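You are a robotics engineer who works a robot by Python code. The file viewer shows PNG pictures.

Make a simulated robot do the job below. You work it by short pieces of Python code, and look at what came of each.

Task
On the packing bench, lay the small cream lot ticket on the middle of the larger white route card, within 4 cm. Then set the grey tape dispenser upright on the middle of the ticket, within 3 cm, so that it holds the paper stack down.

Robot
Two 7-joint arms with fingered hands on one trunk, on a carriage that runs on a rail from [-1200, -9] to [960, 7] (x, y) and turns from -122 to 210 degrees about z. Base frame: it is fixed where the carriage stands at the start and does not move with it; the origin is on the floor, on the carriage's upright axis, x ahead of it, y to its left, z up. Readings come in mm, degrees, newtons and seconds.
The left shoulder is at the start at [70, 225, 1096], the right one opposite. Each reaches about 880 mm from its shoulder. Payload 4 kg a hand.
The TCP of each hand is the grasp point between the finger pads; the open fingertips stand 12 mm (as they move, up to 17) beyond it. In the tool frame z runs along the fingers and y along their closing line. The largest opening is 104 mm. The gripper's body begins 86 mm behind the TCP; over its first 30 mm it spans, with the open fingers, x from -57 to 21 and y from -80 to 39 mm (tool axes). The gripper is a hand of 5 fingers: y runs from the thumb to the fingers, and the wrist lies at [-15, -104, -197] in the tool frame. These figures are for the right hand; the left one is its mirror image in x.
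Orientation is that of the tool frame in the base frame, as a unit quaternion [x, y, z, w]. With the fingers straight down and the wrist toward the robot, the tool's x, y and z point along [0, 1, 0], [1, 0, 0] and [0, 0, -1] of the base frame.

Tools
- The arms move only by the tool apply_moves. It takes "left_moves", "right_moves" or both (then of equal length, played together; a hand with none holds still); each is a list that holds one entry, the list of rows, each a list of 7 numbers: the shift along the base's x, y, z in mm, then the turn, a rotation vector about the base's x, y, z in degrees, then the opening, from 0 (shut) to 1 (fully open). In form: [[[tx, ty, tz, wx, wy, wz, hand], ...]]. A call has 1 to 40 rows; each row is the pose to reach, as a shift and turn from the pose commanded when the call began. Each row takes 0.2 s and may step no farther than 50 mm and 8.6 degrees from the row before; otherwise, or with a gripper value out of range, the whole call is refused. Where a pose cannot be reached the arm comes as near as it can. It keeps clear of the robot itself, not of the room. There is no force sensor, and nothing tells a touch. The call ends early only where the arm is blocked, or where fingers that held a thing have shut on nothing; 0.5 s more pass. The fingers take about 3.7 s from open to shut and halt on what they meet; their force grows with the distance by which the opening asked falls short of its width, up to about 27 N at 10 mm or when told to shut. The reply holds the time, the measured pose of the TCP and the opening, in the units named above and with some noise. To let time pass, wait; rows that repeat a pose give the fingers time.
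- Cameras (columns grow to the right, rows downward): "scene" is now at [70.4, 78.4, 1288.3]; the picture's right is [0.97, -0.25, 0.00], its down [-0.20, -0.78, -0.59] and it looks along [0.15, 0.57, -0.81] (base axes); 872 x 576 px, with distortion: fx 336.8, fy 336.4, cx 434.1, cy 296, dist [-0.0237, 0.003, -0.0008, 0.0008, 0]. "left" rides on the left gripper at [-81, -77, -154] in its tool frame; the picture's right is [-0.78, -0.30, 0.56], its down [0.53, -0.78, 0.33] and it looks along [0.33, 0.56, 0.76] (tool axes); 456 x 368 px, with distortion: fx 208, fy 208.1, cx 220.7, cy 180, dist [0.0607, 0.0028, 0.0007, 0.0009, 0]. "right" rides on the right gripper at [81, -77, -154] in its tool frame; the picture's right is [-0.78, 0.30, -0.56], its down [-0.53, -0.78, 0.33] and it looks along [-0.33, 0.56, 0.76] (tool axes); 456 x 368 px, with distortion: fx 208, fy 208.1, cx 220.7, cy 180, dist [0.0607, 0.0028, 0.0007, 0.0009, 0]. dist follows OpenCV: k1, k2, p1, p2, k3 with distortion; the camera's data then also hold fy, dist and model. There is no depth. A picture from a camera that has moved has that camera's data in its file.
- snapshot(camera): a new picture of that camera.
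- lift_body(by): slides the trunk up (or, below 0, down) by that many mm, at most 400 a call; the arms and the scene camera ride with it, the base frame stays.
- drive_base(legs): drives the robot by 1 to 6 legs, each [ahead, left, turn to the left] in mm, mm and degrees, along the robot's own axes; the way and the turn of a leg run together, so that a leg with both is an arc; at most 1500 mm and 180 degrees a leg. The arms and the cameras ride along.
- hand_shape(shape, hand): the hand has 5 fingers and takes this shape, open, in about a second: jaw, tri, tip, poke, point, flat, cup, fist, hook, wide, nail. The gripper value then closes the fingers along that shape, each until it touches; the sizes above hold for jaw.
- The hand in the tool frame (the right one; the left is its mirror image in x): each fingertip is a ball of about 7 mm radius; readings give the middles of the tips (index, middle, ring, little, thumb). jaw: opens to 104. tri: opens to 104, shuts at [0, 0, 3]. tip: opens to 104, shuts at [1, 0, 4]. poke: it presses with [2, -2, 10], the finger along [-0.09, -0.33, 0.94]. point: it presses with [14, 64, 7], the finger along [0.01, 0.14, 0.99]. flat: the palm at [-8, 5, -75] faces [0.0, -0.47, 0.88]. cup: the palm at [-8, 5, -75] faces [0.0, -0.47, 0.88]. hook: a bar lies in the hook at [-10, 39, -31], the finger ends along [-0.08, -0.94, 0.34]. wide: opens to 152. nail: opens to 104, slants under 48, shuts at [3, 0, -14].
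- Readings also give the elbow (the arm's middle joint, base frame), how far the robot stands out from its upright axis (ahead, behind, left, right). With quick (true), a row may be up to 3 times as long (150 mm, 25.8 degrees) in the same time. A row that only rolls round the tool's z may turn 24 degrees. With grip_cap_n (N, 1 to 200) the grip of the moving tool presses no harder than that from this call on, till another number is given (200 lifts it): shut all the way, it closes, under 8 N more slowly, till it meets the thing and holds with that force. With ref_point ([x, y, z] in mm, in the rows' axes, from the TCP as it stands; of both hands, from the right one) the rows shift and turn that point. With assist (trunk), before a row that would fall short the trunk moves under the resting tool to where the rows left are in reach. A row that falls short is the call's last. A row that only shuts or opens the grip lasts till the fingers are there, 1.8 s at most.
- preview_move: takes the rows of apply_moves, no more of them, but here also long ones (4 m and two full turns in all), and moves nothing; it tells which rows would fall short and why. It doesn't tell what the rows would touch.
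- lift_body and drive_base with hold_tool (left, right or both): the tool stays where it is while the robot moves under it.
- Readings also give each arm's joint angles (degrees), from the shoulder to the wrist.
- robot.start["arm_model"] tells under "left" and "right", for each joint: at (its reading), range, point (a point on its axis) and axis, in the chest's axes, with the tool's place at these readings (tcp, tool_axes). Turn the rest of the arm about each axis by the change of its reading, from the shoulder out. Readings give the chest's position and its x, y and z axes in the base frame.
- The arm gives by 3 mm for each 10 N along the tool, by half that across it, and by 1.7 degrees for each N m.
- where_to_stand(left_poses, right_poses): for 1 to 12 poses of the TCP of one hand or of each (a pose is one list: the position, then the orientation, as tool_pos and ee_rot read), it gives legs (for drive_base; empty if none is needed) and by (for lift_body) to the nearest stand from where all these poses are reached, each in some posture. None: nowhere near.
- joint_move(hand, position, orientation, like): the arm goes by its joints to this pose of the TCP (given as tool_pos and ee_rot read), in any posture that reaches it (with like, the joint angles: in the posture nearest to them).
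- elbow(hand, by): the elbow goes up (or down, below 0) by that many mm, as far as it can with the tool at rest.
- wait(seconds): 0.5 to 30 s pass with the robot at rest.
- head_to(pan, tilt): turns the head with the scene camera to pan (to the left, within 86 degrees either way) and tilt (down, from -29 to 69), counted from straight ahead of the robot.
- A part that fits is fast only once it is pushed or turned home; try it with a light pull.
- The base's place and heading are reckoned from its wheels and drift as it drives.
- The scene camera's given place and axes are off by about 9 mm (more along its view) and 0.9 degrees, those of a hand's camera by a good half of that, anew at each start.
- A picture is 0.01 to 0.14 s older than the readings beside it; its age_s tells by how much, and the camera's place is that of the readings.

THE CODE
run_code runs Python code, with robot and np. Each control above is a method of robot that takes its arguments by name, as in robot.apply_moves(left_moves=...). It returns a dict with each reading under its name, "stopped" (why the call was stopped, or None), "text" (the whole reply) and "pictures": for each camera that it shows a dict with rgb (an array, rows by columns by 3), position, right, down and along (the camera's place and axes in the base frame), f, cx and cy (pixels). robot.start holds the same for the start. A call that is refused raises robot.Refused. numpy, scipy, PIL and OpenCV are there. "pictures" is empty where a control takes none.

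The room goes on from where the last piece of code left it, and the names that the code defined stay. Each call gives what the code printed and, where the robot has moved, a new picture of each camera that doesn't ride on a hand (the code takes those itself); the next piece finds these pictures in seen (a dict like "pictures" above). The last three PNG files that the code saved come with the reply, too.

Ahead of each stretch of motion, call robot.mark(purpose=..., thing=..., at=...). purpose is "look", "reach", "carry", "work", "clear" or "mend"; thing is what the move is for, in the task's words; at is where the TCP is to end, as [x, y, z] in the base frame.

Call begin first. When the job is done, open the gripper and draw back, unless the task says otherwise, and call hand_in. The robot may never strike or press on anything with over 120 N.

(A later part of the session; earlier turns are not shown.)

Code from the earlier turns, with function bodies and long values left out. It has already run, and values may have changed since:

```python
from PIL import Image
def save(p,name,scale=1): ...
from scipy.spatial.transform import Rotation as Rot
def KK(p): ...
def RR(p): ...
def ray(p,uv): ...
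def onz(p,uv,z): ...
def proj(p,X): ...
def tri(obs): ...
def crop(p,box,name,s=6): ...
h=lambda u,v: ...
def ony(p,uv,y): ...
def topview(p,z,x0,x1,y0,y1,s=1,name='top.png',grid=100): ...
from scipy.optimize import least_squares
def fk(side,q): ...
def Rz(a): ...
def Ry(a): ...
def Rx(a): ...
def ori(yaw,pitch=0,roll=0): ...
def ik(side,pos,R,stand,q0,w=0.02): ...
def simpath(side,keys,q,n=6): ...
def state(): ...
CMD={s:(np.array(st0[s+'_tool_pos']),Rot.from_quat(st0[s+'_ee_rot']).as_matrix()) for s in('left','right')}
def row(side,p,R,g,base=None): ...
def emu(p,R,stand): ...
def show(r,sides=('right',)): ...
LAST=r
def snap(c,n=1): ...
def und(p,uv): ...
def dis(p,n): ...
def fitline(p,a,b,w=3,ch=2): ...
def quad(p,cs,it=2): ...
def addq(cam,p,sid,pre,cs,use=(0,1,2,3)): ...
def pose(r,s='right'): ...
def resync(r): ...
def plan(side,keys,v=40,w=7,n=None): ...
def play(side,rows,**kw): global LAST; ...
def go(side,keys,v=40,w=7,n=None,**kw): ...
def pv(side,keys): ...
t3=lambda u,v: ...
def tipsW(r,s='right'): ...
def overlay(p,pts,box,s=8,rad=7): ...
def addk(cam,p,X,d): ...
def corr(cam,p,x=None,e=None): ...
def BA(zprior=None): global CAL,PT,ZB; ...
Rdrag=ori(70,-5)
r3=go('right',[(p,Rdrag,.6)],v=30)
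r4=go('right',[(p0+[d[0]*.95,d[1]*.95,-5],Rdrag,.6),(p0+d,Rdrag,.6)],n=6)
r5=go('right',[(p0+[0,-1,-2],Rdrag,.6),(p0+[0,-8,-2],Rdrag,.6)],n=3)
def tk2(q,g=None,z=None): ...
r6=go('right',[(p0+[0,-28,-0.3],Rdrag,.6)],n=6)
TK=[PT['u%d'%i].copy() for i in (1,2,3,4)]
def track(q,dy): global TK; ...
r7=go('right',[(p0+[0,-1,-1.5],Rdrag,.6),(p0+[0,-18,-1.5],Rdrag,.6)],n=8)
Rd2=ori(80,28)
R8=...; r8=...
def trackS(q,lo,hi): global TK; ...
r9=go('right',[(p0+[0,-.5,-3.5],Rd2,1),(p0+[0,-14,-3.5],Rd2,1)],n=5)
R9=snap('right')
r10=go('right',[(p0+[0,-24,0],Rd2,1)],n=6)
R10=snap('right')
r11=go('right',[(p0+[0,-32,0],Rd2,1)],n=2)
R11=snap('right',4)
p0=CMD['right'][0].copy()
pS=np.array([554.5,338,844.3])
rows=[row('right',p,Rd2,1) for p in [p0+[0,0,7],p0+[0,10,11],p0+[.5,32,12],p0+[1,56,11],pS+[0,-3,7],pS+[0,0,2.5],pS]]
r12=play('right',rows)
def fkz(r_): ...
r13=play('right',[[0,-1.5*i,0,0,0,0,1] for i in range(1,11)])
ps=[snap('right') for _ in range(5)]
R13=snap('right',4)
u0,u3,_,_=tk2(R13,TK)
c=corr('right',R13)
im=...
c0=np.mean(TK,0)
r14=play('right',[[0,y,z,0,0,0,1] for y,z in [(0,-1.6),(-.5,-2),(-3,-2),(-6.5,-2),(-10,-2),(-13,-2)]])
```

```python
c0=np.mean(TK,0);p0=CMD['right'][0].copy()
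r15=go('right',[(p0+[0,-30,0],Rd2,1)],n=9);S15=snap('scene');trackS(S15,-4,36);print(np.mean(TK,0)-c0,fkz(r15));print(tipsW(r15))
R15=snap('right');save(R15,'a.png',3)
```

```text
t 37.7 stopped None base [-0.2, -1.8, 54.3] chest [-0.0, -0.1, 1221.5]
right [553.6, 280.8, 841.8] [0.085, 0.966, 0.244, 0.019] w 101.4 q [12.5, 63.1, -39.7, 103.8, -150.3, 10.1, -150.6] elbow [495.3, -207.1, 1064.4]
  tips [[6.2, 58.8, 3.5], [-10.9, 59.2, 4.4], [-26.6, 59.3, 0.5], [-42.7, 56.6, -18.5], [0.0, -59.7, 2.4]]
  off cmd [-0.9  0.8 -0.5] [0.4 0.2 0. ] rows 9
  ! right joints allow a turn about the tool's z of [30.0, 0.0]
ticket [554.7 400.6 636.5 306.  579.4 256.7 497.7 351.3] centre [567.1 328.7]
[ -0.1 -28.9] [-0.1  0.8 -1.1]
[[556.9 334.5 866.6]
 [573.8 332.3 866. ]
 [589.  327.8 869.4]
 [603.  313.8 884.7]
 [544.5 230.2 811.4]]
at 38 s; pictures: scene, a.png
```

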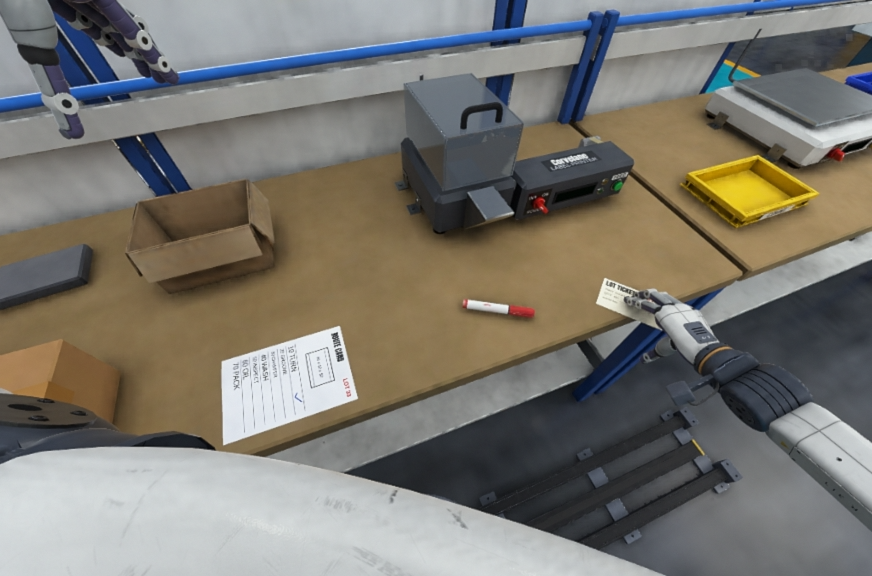

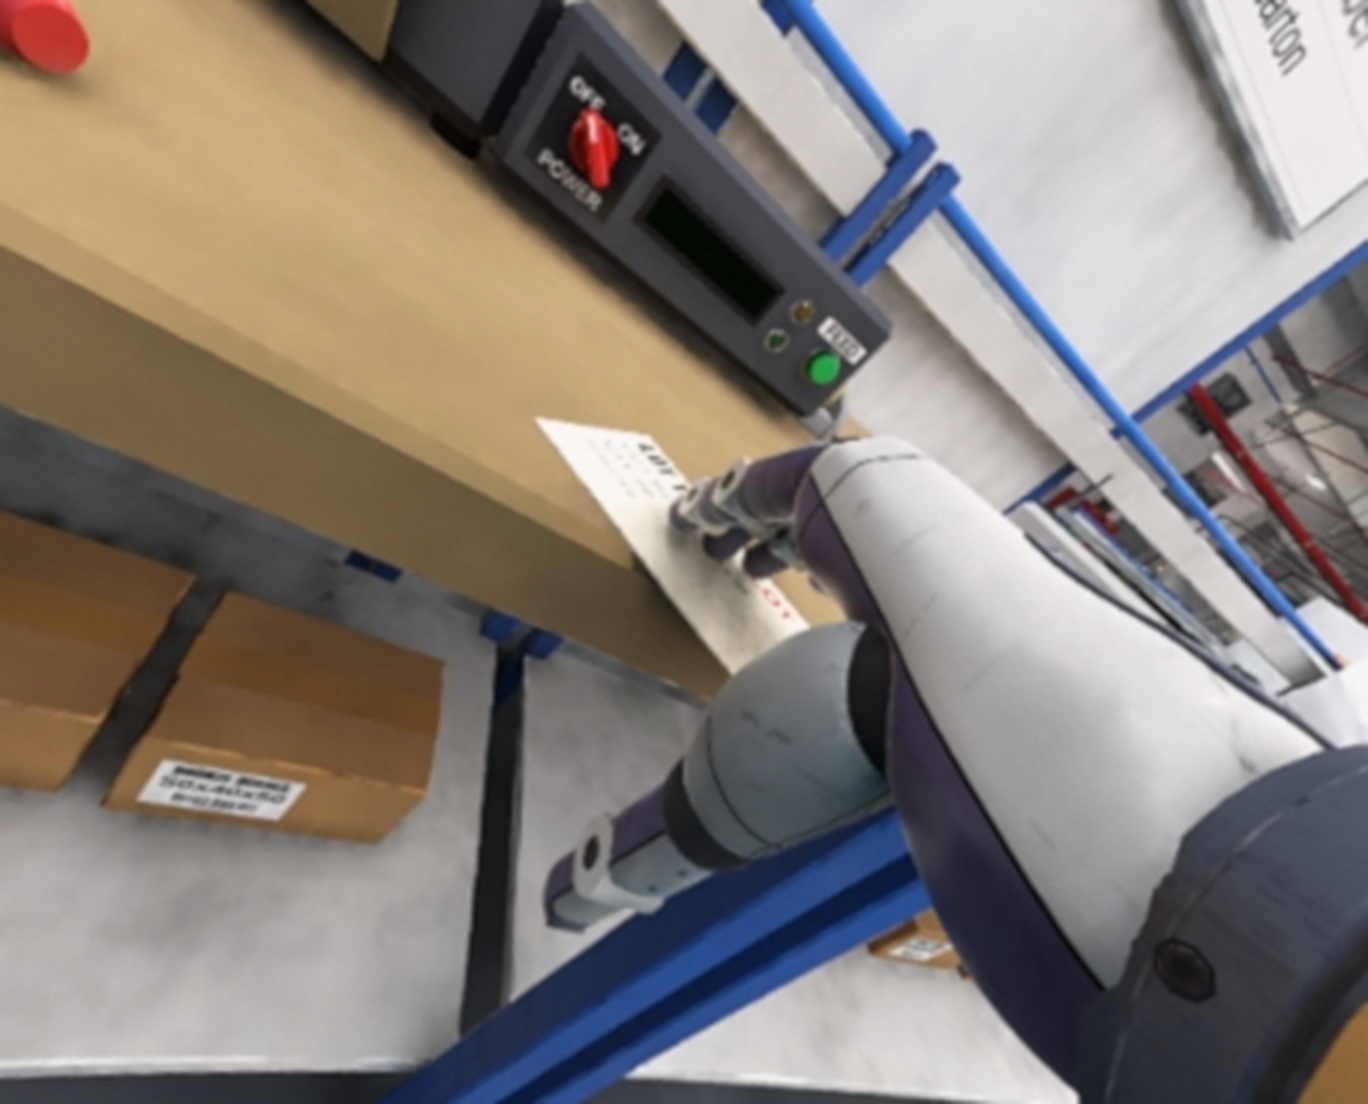

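```python
ZP=860.3
CUR=(0,54.3,1221.3)
def emu2(p,R,stand):
    C=Rz(CUR[1]-stand[1]);return C@(np.array(p)-[stand[0],0,stand[2]])+[CUR[0],0,CUR[2]],C@R
def pvq(side,keys):
    r=robot.preview_move(**{side+'_moves':[[row(side,*k) for k in keys]]});return r['text'].split('\n')[0][:170]
p0=CMD['right'][0].copy()
for yaw,pt in [(80,80),(80,70),(85,80),(72,80)]:
    Rp=ori(yaw,pt);pp=np.array([577,279,ZP+1])
    k0=[(p0+[0,0,7],Rd2,1),((568,272,858),ori((80+yaw)/2,55),.7),(pp,Rp,.3)]
    print(yaw,pt,pvq('right',k0))
Rp=ori(80,80);k0=[(p0+[0,0,7],Rd2,1),((568,272,858),ori(80,55),.7),(pp,Rp,.3),(pp+[0,0,70],Rp,0)]
def layR(rot,tilt):
    a=np.radians(41+rot);ax=np.array([-np.sin(a),np.cos(a),0]);return Rot.from_rotvec(ax*np.radians(tilt)).as_matrix()@Rz(rot)@ori(80,94)
q=np.array(r15['right_joint angles']);q,e,_=ik('right',pp,Rp,CUR,q,.3);print(q,e)
for stand in [(0,90,1221),(0,105,1221),(-200,80,1221),(-200,95,1221),(-350,70,1221),(-350,85,1221),(-400,54.3,1221)]:
    for rot in (49,25):
        Rl=layR(rot,38);pl=np.array([-93,399,ZP+40])-Rz(rot)@[-10,49,0]
        q2,e,pts=ik('right',pl,Rl,stand,q,.1)
        print(stand,rot,pvq('right',k0+[(*emu2(pl+[0,0,50],Rl,stand),0),(*emu2(pl,Rl,stand),0)])[:110],q2,round(e,1),'wrist',pts[5])
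```

```text
80 80 every row is in reach
80 70 every row is in reach
85 80 every row is in reach
72 80 every row is in reach
[   5.    42.1  -31.6   71.3 -151.1  -58.8 -164.2] 0.04182878522258134
(0, 90, 1221) 49 right hand would fall short: row 5, 6 (row 5: joint 5, 7 at its end (1 is at the shoulder); short by 113.0 mm  [ -23.5   13.4  -34.3  116.1 -164.   -11.2 -172. ] 23.3 wrist [102.2 208.7 885. ]
(0, 90, 1221) 25 right hand would fall short: row 5, 6 (row 5: joint 5, 7 at its end (1 is at the shoulder); short by 255.0 mm  [ -32.4    0.8  -31.4  109.1 -164.   -26.2 -172. ] 85.6 wrist [ 57.2 169.2 853.9]
(0, 105, 1221) 49 right hand would fall short: row 5, 6 (row 5: joint 5, 7 at its end (1 is at the shoulder); short by 93.0 mm a [ -36.2   11.   -20.9  121.2 -164.   -17.  -172. ] 26.4 wrist [104.2 210.2 884.8]
(0, 105, 1221) 25 right hand would fall short: row 5, 6 (row 5: joint 5, 7 at its end (1 is at the shoulder); short by 208.0 mm  [ -42.1   -4.8  -20.4  113.8 -164.   -31.9 -172. ] 84.4 wrist [ 53.4 166.  856.9]
(-200, 80, 1221) 49 every row is in reach [ -19.3   41.5  -29.9  118.9 -150.2  -19.6 -164.1] 0.0 wrist [ 81.5 193.2 892.2]
(-200, 80, 1221) 25 right hand would fall short: row 5, 6 (row 5: joint 5, 7 at its end (1 is at the shoulder); short by 53.0 mm a [ -37.2   12.3  -18.5  122.5 -164.   -16.5 -172. ] 15.3 wrist [ -1.  143.3 888.4]
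(-200, 95, 1221) 49 every row is in reach [ -42.7   38.    -9.8  123.  -150.3  -27.3 -165.9] 0.0 wrist [ 81.5 193.2 892.2]
(-200, 95, 1221) 25 right hand would fall short: row 5, 6 (row 5: joint 5, 7 at its end (1 is at the shoulder); short by 45.0 mm a [ -50.     5.2   -6.7  125.9 -164.   -24.5 -172. ] 12.0 wrist [ -5.1 142.4 889.7]
(-350, 70, 1221) 49 every row is in reach [  11.2   61.9  -55.3  105.  -142.6  -36.9 -148. ] 0.0 wrist [ 81.5 193.2 892.2]
(-350, 70, 1221) 25 every row is in reach [ -25.7   32.3  -15.6  118.  -151.3  -16.3 -165.2] 0.0 wrist [-17.3 140.  892.2]
(-350, 85, 1221) 49 every row is in reach [ -30.1   68.9  -22.   110.1 -133.7  -46.9 -157.8] 0.0 wrist [ 81.5 193.2 892.2]
(-350, 85, 1221) 25 every row is in reach [ -45.    27.4    1.7  121.9 -150.6  -24.3 -165.1] 0.0 wrist [-17.3 140.  892.2]
(-400, 54.3, 1221) 49 every row is in reach [  46.1   49.4  -86.9   89.7 -146.2  -41.4 -134.8] 0.0 wrist [ 81.5 193.2 892.3]
(-400, 54.3, 1221) 25 every row is in reach [   1.6   39.   -38.9  107.3 -146.6  -16.2 -159.6] 0.0 wrist [-17.3 140.  892.2]
at 38 s; pictures: scene
```

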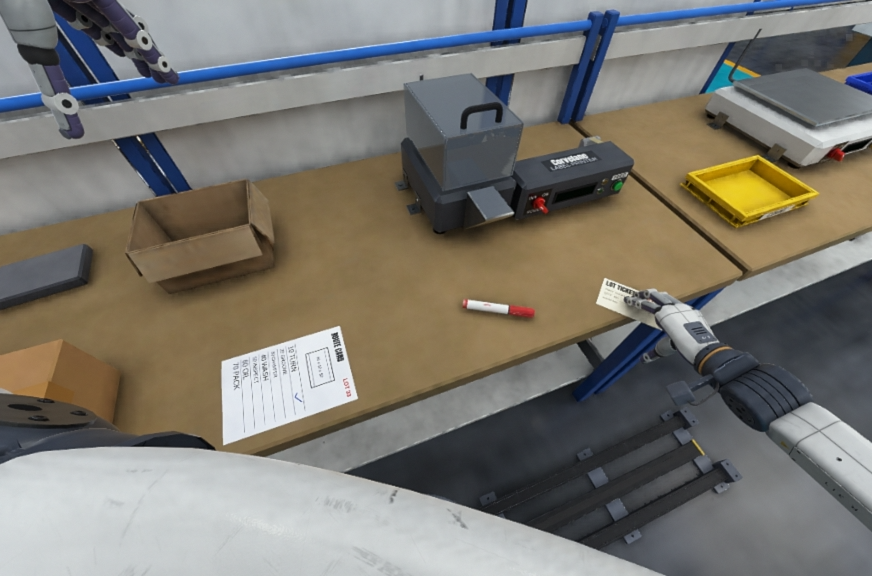

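```python
Rp=ori(80,78);pp=np.array([576,279,ZP+2.5]);p0=CMD['right'][0].copy()
rows=[row('right',p0+[0,0,6],Rd2,1)]
N=11
for i in range(1,N+1):
    s=i/N;s=.45*s+.55*s*s*(3-2*s)
    p=(p0+[0,0,9])*(1-s)+pp*s+np.array([0,-4,0])*np.sin(np.pi*s)
    rows.append(row('right',p,ori(80,28+50*s),1-.72*i/N))
robot.mark(purpose='reach',thing='lot ticket',at=pp.round().tolist())
r16=play('right',rows);print(tipsW(r16),fkz(r16))
S16=snap('scene');trackS(S16,-5,5);R16=snap('right');save(R16,'a.png',3);crop(S16,(580,260,740,400),'b.png',7)
```

```text
t 40.5 stopped None base [-0.2, -1.8, 54.3] chest [0.4, -0.0, 1221.6]
right [575.7, 278.2, 862.7] [0.067, 0.772, 0.63, 0.053] w 30.6 q [2.1, 40.2, -25.3, 73.2, -157.4, -54.9, -160.6] elbow [414.2, -176.2, 955.5]
  tips [[5.5, 22.1, 3.9], [-10.8, 22.2, 3.8], [-28.1, 21.7, 0.6], [-41.9, 33.7, -11.7], [0.3, -21.6, 3.5]]
  off cmd [-0.3 -0.8 -0.1] [0.4 0.1 0.2] rows 12
  ! right joints allow a turn about the tool's z of [80.0, -20.0]
[[571.7 287.3 883.6]
 [587.8 284.4 883.7]
 [604.3 278.3 883.8]
 [616.3 266.4 898. ]
 [575.2 277.4 840.8]] [-0.3 -0.7 -1.9]
ticket [554.8 399.5 636.2 304.7 579.  255.6 497.6 350.4] centre [566.9 327.5]
at 41 s; pictures: scene, a.png, b.png
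```

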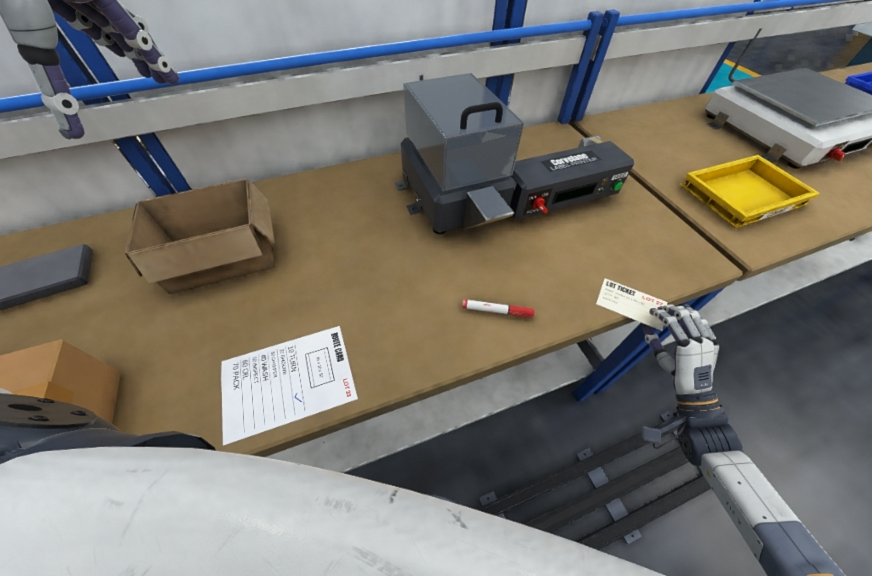

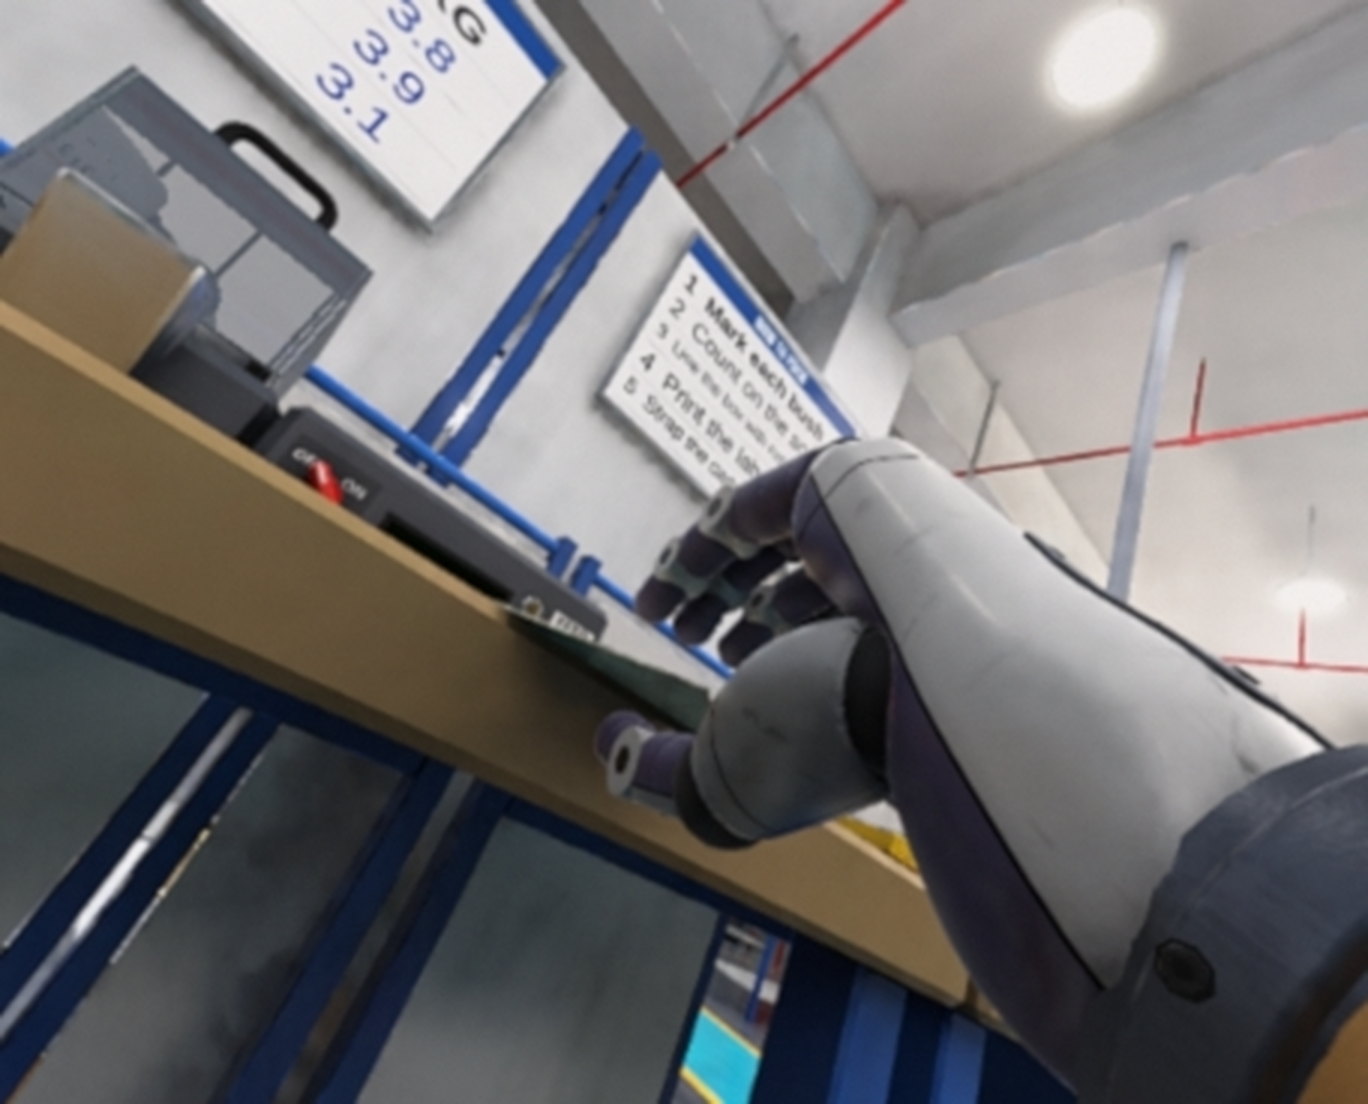

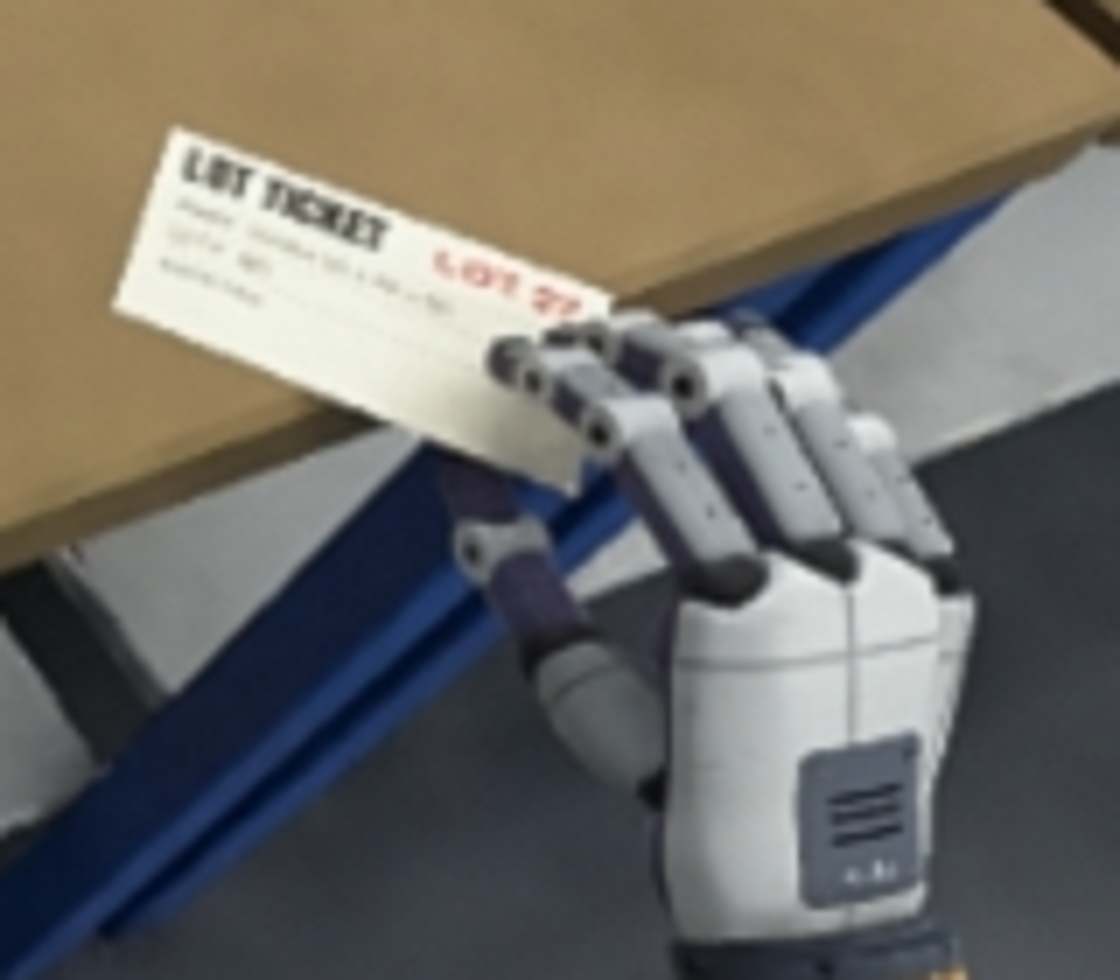

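```python
robot.mark(purpose='reach',thing='lot ticket',at=(pp+[1.5,2.5,2]).round().tolist())
r17=play('right',[[1.5,2.5,2,0,0,0,.2],[1.5,2.5,2,0,0,0,0]],grip_cap_n=10);print(tipsW(r17))
R17=snap('right');S17=snap('scene');crop(R17,(140,160,300,300),'a.png',7);crop(S17,(580,260,740,400),'b.png',7)
```

```text
t 42.6 stopped None base [-0.2, -1.8, 54.3] chest [0.2, -0.0, 1221.6]
right [577.1, 281.3, 865.1] [0.067, 0.773, 0.629, 0.054] w 0.0 q [2.5, 40.2, -25.3, 73.4, -157.4, -54.3, -160.5] elbow [413.6, -172.6, 960.3]
  tips [[6.0, 3.6, 3.9], [-10.8, 4.3, 2.9], [-27.4, 1.8, -0.2], [-43.1, 2.9, -11.9], [-0.2, -8.0, 2.8]]
  off cmd [-0.4 -0.2  0.3] [ 0.3 -0.   0.1] rows 2
  ! right joints allow a turn about the tool's z of [80.0, -20.0]
[[572.  286.8 867.8]
 [588.4 283.1 868.7]
 [604.1 276.8 866.9]
 [617.7 263.  870.3]
 [577.5 282.4 856.7]]
at 43 s; pictures: scene, a.png, b.png
```

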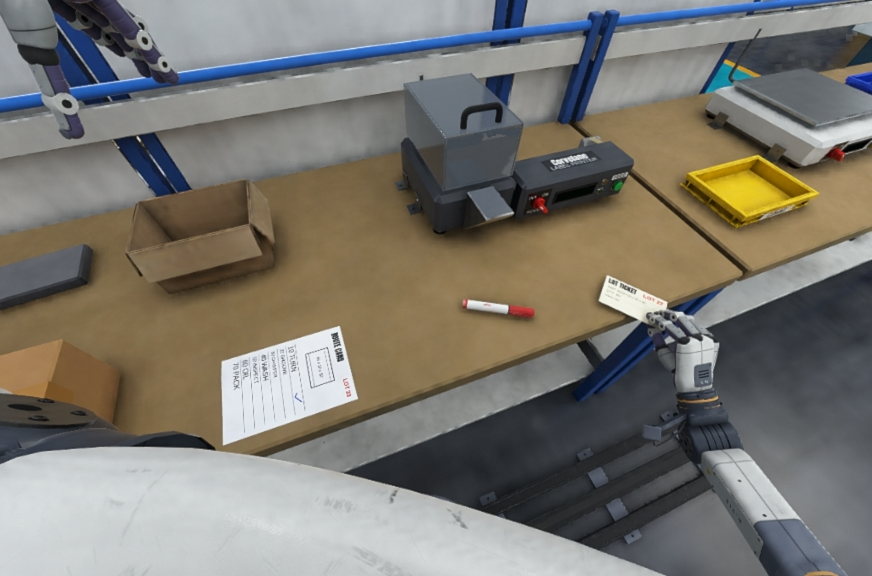

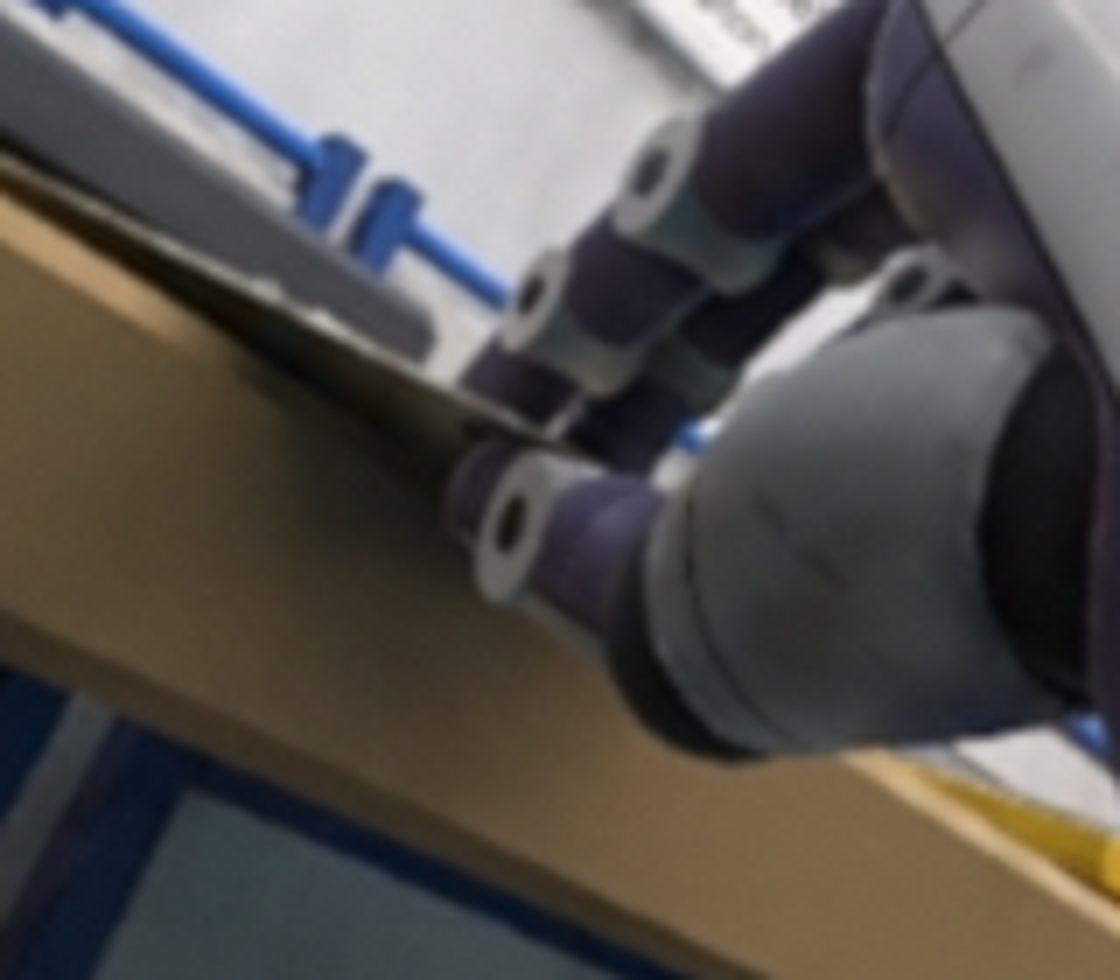

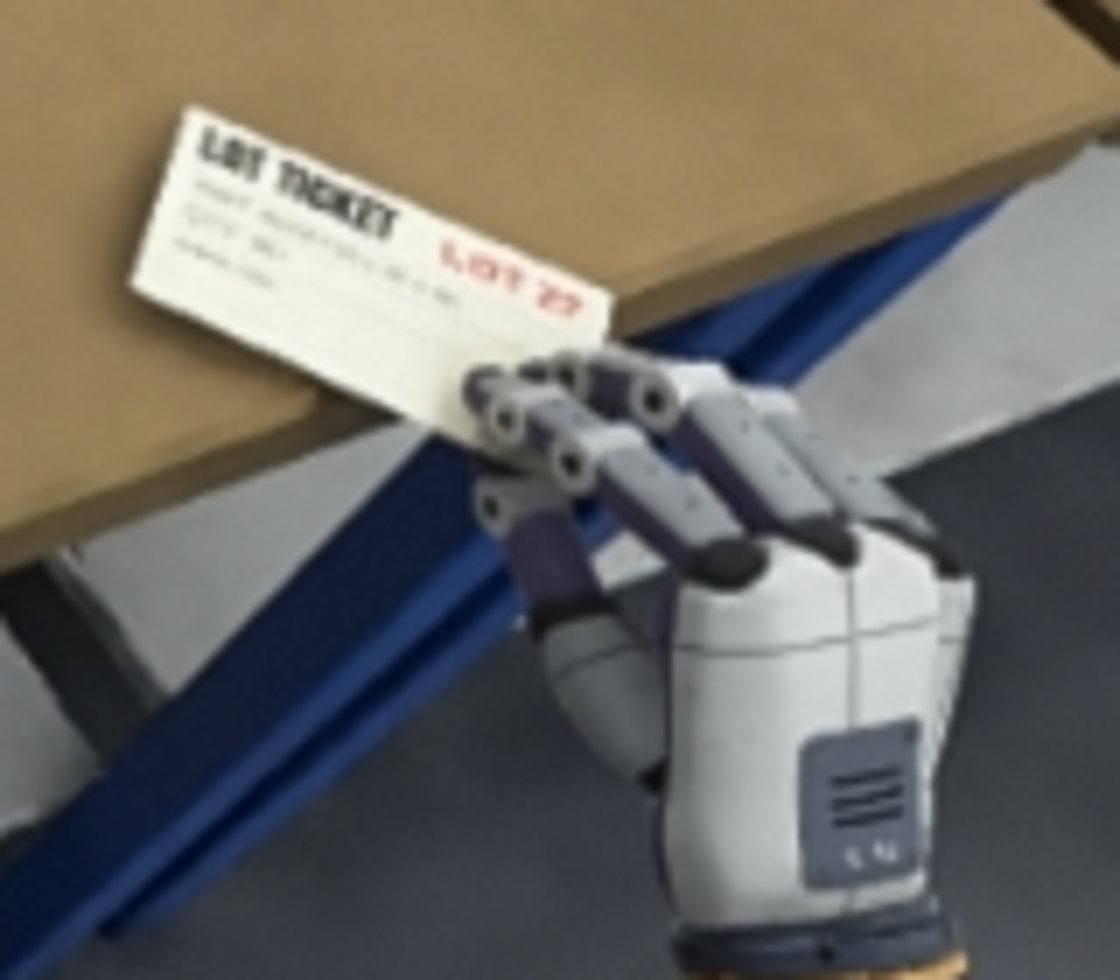

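```python
S17=snap('scene',3)
c7=lambda u,v:(580+(u+.5)/7-.5,260+(v+.5)/7-.5)
MODEL=np.array([[-62.5,37.5,0],[62.5,37.5,0],[62.5,-37.5,0],[-62.5,-37.5,0]])
cs=np.array([c7(188,102),c7(617,297),c7(575,500),c7(128,285)])
l0=fitline(S17,cs[0],cs[1]);l1=fitline(S17,cs[1],cs[1]+(cs[2]-cs[1])*.25,w=2);l2=fitline(S17,cs[3],cs[3]+(cs[2]-cs[3])*.5);l3=fitline(S17,cs[3],cs[0])
for i,a,b in [(0,l0,l3),(1,l0,l1),(3,l2,l3)]:
    x=np.cross(a,b);cs[i]=dis(S17,x[:2]/x[2])[0]
print(cs)
pH,RH=CMD['right'][0]+[-.3,-.5,-1.5],CMD['right'][1]
pin_w=pH+RH@[0,-2,3];pin_m=Rz(-49.3).T@(np.r_[pin_w[:2],0]-[567.5,328,0]);print('pinch in ticket',pin_m)
c=corr('scene',S17)
def f(x):
    R=Rot.from_rotvec(x[3:]).as_matrix();W=MODEL@R.T+x[:3]
    return np.r_[(proj(c,W[[0,1,3]])-cs[[0,1,3]]).ravel()/.4,(R@pin_m+x[:3]-pin_w)/1.5]
s=least_squares(f,[567,328,866,0,0,np.radians(-49)]);Rt=Rot.from_rotvec(s.x[3:]).as_matrix();print(s.cost,MODEL@Rt.T+s.x[:3],Rt[:,2]*100)
RtH=RH.T@Rt;ptH=RH.T@(s.x[:3]-pH);print('in tool',MODEL@RtH.T+ptH)
def layPose(rot,tilt,ctr=(-93,399),gap=0):
    Rw=Rz(rot)@Rx(-tilt);edge=np.array([*ctr,ZP+.5+gap])+Rz(rot)@[0,37.5,0];cw=edge-Rw@[0,37.5,0]
    R=Rw@RtH.T;return cw-R@ptH,R
HP=np.array([[81,-77,-154],[-15,-104,-197],[0,-8,3],[-43,3,-12],[-50,10,-70],[-50,-40,-115],[5,-40,-60],[-15,-75,-125]])
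for tilt in (35,45):
    pl,Rl=layPose(0,tilt);print(tilt,pl,Rl.T*100,HP@Rl.T+pl)
q=np.array(r17['right_joint angles'])
for bx in (-250,-320,-400):
    pl,Rl=layPose(0,42);stand=(bx,54.3,1221.3)
    print(bx,pvq('right',[(CMD['right'][0]+[0,10,50],Rp,0),(*emu2(pl+[0,0,80],Rl,stand),0),(*emu2(pl,Rl,stand),0),(*emu2(pl+[45,-60,50],Rl,stand),0)]),*ik('right',pl,Rl,stand,q,.1)[:2])
```

```text
[[606.6 274.3]
 [667.1 301.7]
 [661.7 331. ]
 [597.9 300.6]]
pinch in ticket [ 40.4 -21.3   0. ]
0.4734662575444487 [[556.7 399.6 871. ]
 [637.2 304.6 860.8]
 [580.  256.2 859.2]
 [499.4 351.2 869.4]] [ 3.7 -7.6 99.6]
in tool [[ 40.8  31.1 109.2]
 [-55.    4.5  33.5]
 [ -7.   -9.  -22.6]
 [ 88.8  17.5  53.2]]
35 [-51.5 387.7 897.5] [[-76.7 -55.3  32.7]
 [-21.2  69.9  68.3]
 [-60.6  45.4 -65.3]] [[ -3.9 219.2 972. ]
 [101.5 233.8 950.2]
 [-51.6 383.5 890.1]
 [-11.9 408.1 893.4]
 [ 27.2 390.5 933.8]
 [ 65.  335.2 929. ]
 [-10.5 329.8 911. ]
 [ 51.7 286.8 923. ]]
45 [-51.5 394.9 905.4] [[-76.7 -48.8  41.8]
 [-21.2  80.7  55.2]
 [-60.6  33.4 -72.2]] [[  -3.9  241.8 1008. ]
 [ 101.5  252.5  984.1]
 [ -51.6  389.4  898.9]
 [ -11.9  414.2  897.8]
 [  27.2  403.9  940.6]
 [  65.   348.5  945.5]
 [ -10.5  340.1  928.8]
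 [  51.7  299.9  948.1]]
-250 every row is in reach [  57.8   40.   -95.3  107.2 -137.9   -4.6 -141.2] 0.006574775126633446
-320 every row is in reach [  70.3   43.7 -108.3  101.1 -142.8  -17.7 -129.1] 0.009765872246995976
-400 every row is in reach [  77.5   45.6 -116.1   91.1 -150.1  -30.9 -117.1] 0.010712645537947468
at 43 s; pictures: scene
```

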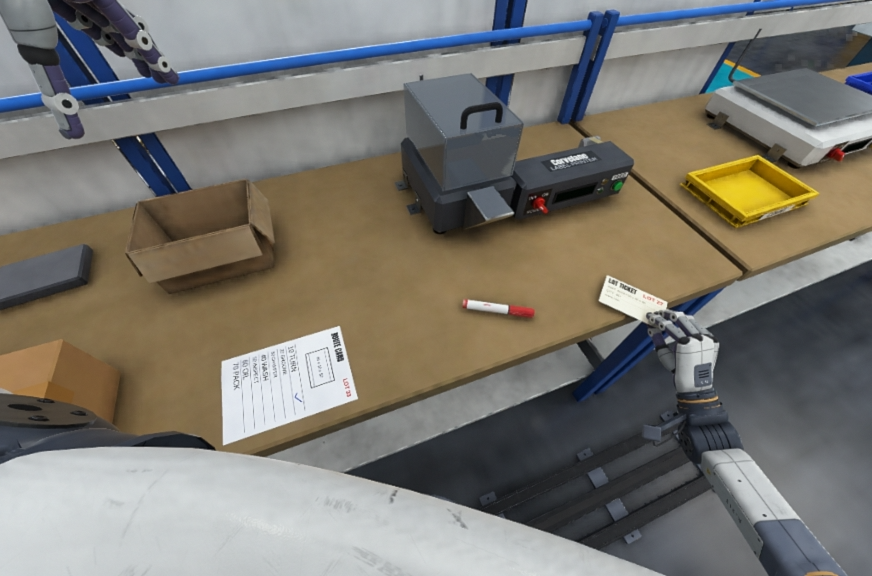

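```python
pl,Rl=layPose(0,42);BX=-320
robot.mark(purpose='carry',thing='lot ticket',at=pl.round().tolist())
p0=CMD['right'][0].copy()
Rq=(Rot.from_rotvec(Rot.from_matrix(Rl@Rp.T).as_rotvec()*.08)).as_matrix()@Rp
r18=go('right',[(p0+[-3,12,45],Rq,0),(pl+[-BX,0,70],Rl,0)],v=26,w=6)
R18=snap('right');S18=snap('scene');save(R18,'a.png',3)
```

```text
t 46.5 stopped None base [-0.2, -1.8, 54.3] chest [0.3, -0.0, 1221.5]
right [268.0, 392.2, 972.6] [-0.198, 0.901, 0.27, -0.277] w 0.0 q [79.4, 46.9, -108.9, 109.0, -141.9, -12.9, -123.3] elbow [554.5, -19.0, 1171.1]
  tips [[6.8, 5.4, 3.6], [-11.0, 4.2, 3.5], [-27.4, 1.0, 0.1], [-42.3, 2.4, -12.6], [-0.2, -6.0, 1.6]]
  off cmd [-0.5 -0.4 -0.6] [ 0.2  0.1 -0.3] rows 17
  ! right joints allow a turn about the tool's z of [360.0, -90.0]
at 47 s; pictures: scene, a.png
```

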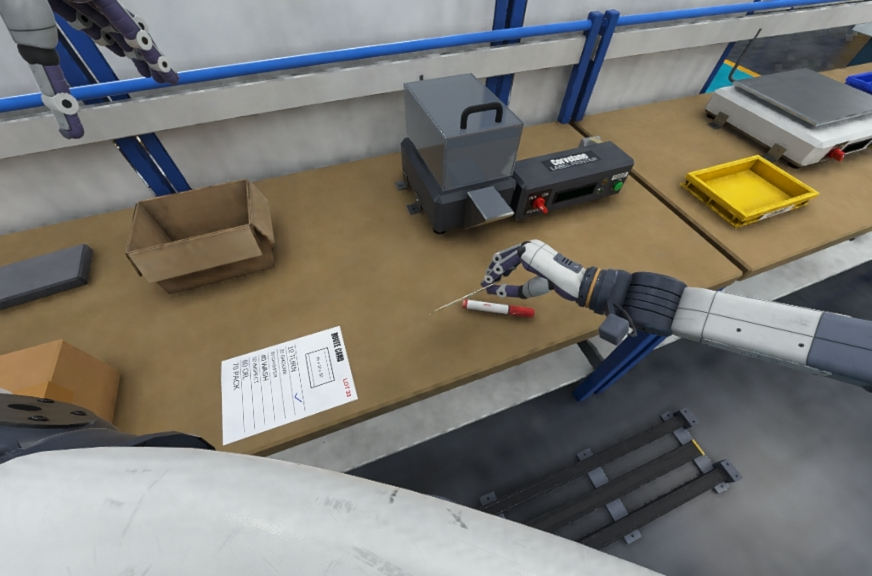

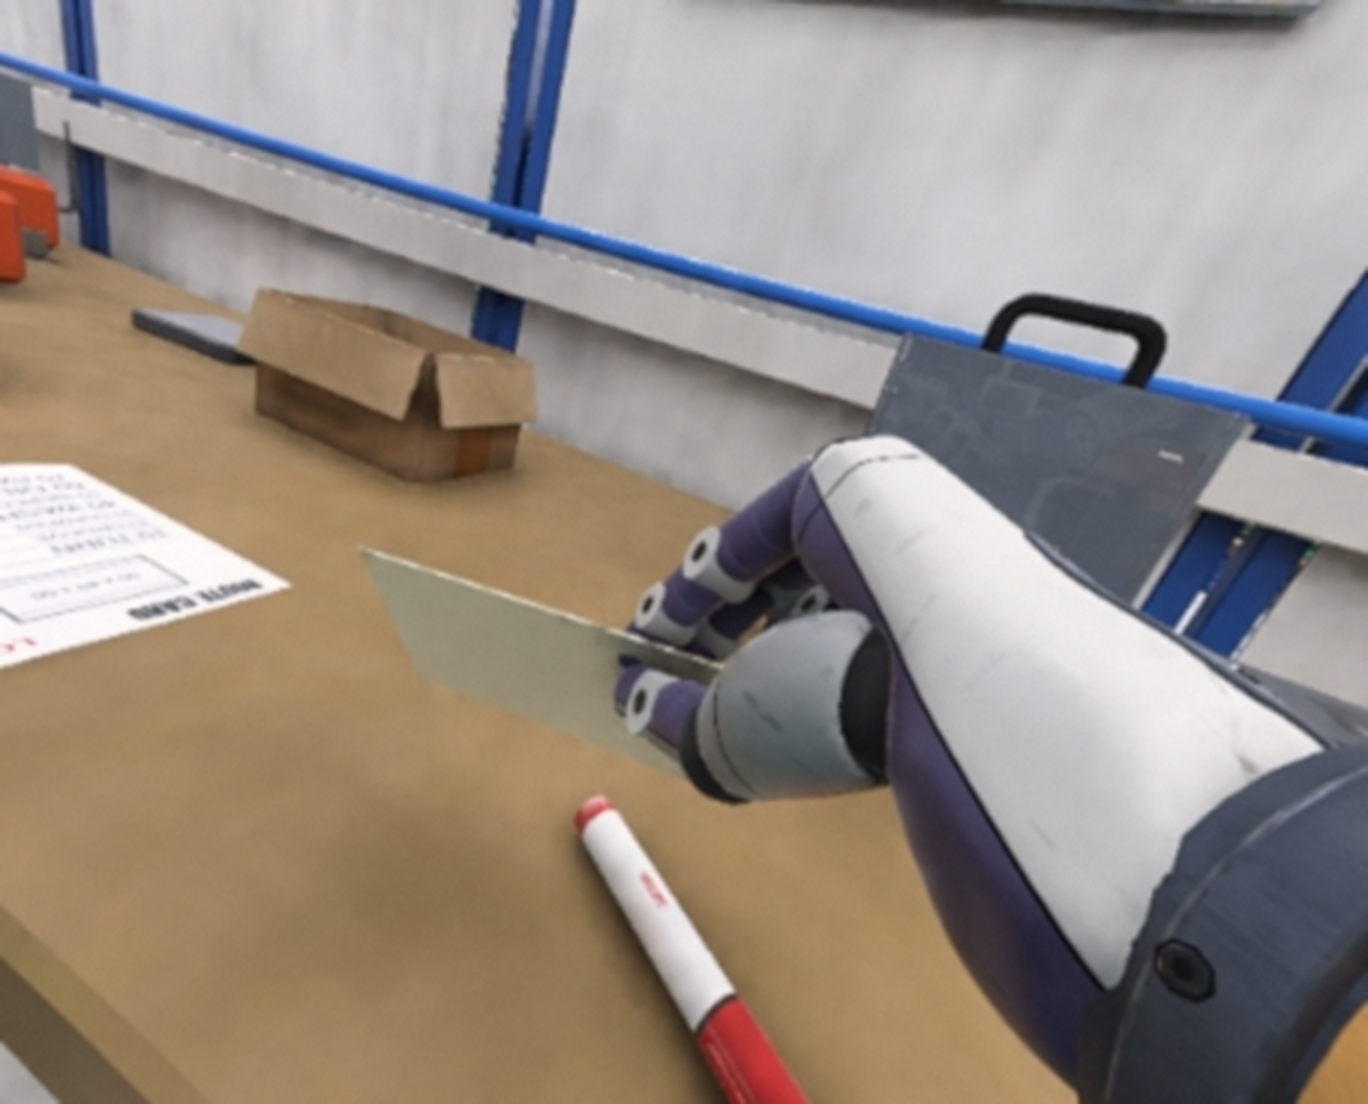

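```python
def drive(dx,turn=0,**kw):
    global LAST
    x0,y0,h0=LAST['robot x, y, heading'];hm=h0+turn/2;k=1 if abs(turn)<1e-3 else np.radians(turn/2)/np.sin(np.radians(turn/2))
    d=Rz(hm).T@np.array([dx,dx*16/2160,0])*k
    r=robot.drive_base(legs=[[float(d[0]),float(d[1]),float(turn)]],**kw);x1,y1,h1=r['robot x, y, heading'];C=Rz(h1-h0)
    for s in('left','right'):
        p,R=CMD[s];CMD[s]=(C@(p-[x0,y0,0])+[x1,y1,0],C@R)
        if np.linalg.norm(CMD[s][0]-pose(r,s)[0])>3.5: print('resync',s,CMD[s][0]-pose(r,s)[0]);CMD[s]=pose(r,s)
    LAST=r;show(r,('left','right'));return r
r19=drive(BX)
R19=snap('right');S19=snap('scene');save(R19,'a.png',3);save(S19,'b.png',2)
```

```text
t 49.3 stopped None base [-322.7, -2.9, 54.1] chest [-320.8, -0.8, 1221.8]
left [-426.5, 545.7, 1254.5] [0.307, 0.952, -0.001, -0.001] w 103.7 q [18.7, 91.1, 28.6, 119.8, 96.2, -98.3, 30.7] elbow [-732.3, 394.1, 1243.0]
  tips [[-5.3, 58.1, 3.3], [11.6, 58.5, 4.1], [27.4, 60.2, -0.1], [42.6, 56.4, -19.2], [-0.5, -58.8, 2.1]]
right [-53.2, 390.4, 972.2] [-0.199, 0.901, 0.269, -0.278] w 0.0 q [79.3, 46.9, -108.8, 109.0, -141.9, -12.9, -123.3] elbow [233.4, -19.9, 1170.8]
  tips [[6.8, 5.4, 3.6], [-11.0, 4.2, 3.5], [-27.4, 1.0, 0.1], [-42.3, 2.4, -12.6], [-0.2, -6.0, 1.6]]
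at 49 s; pictures: scene, a.png, b.png
```

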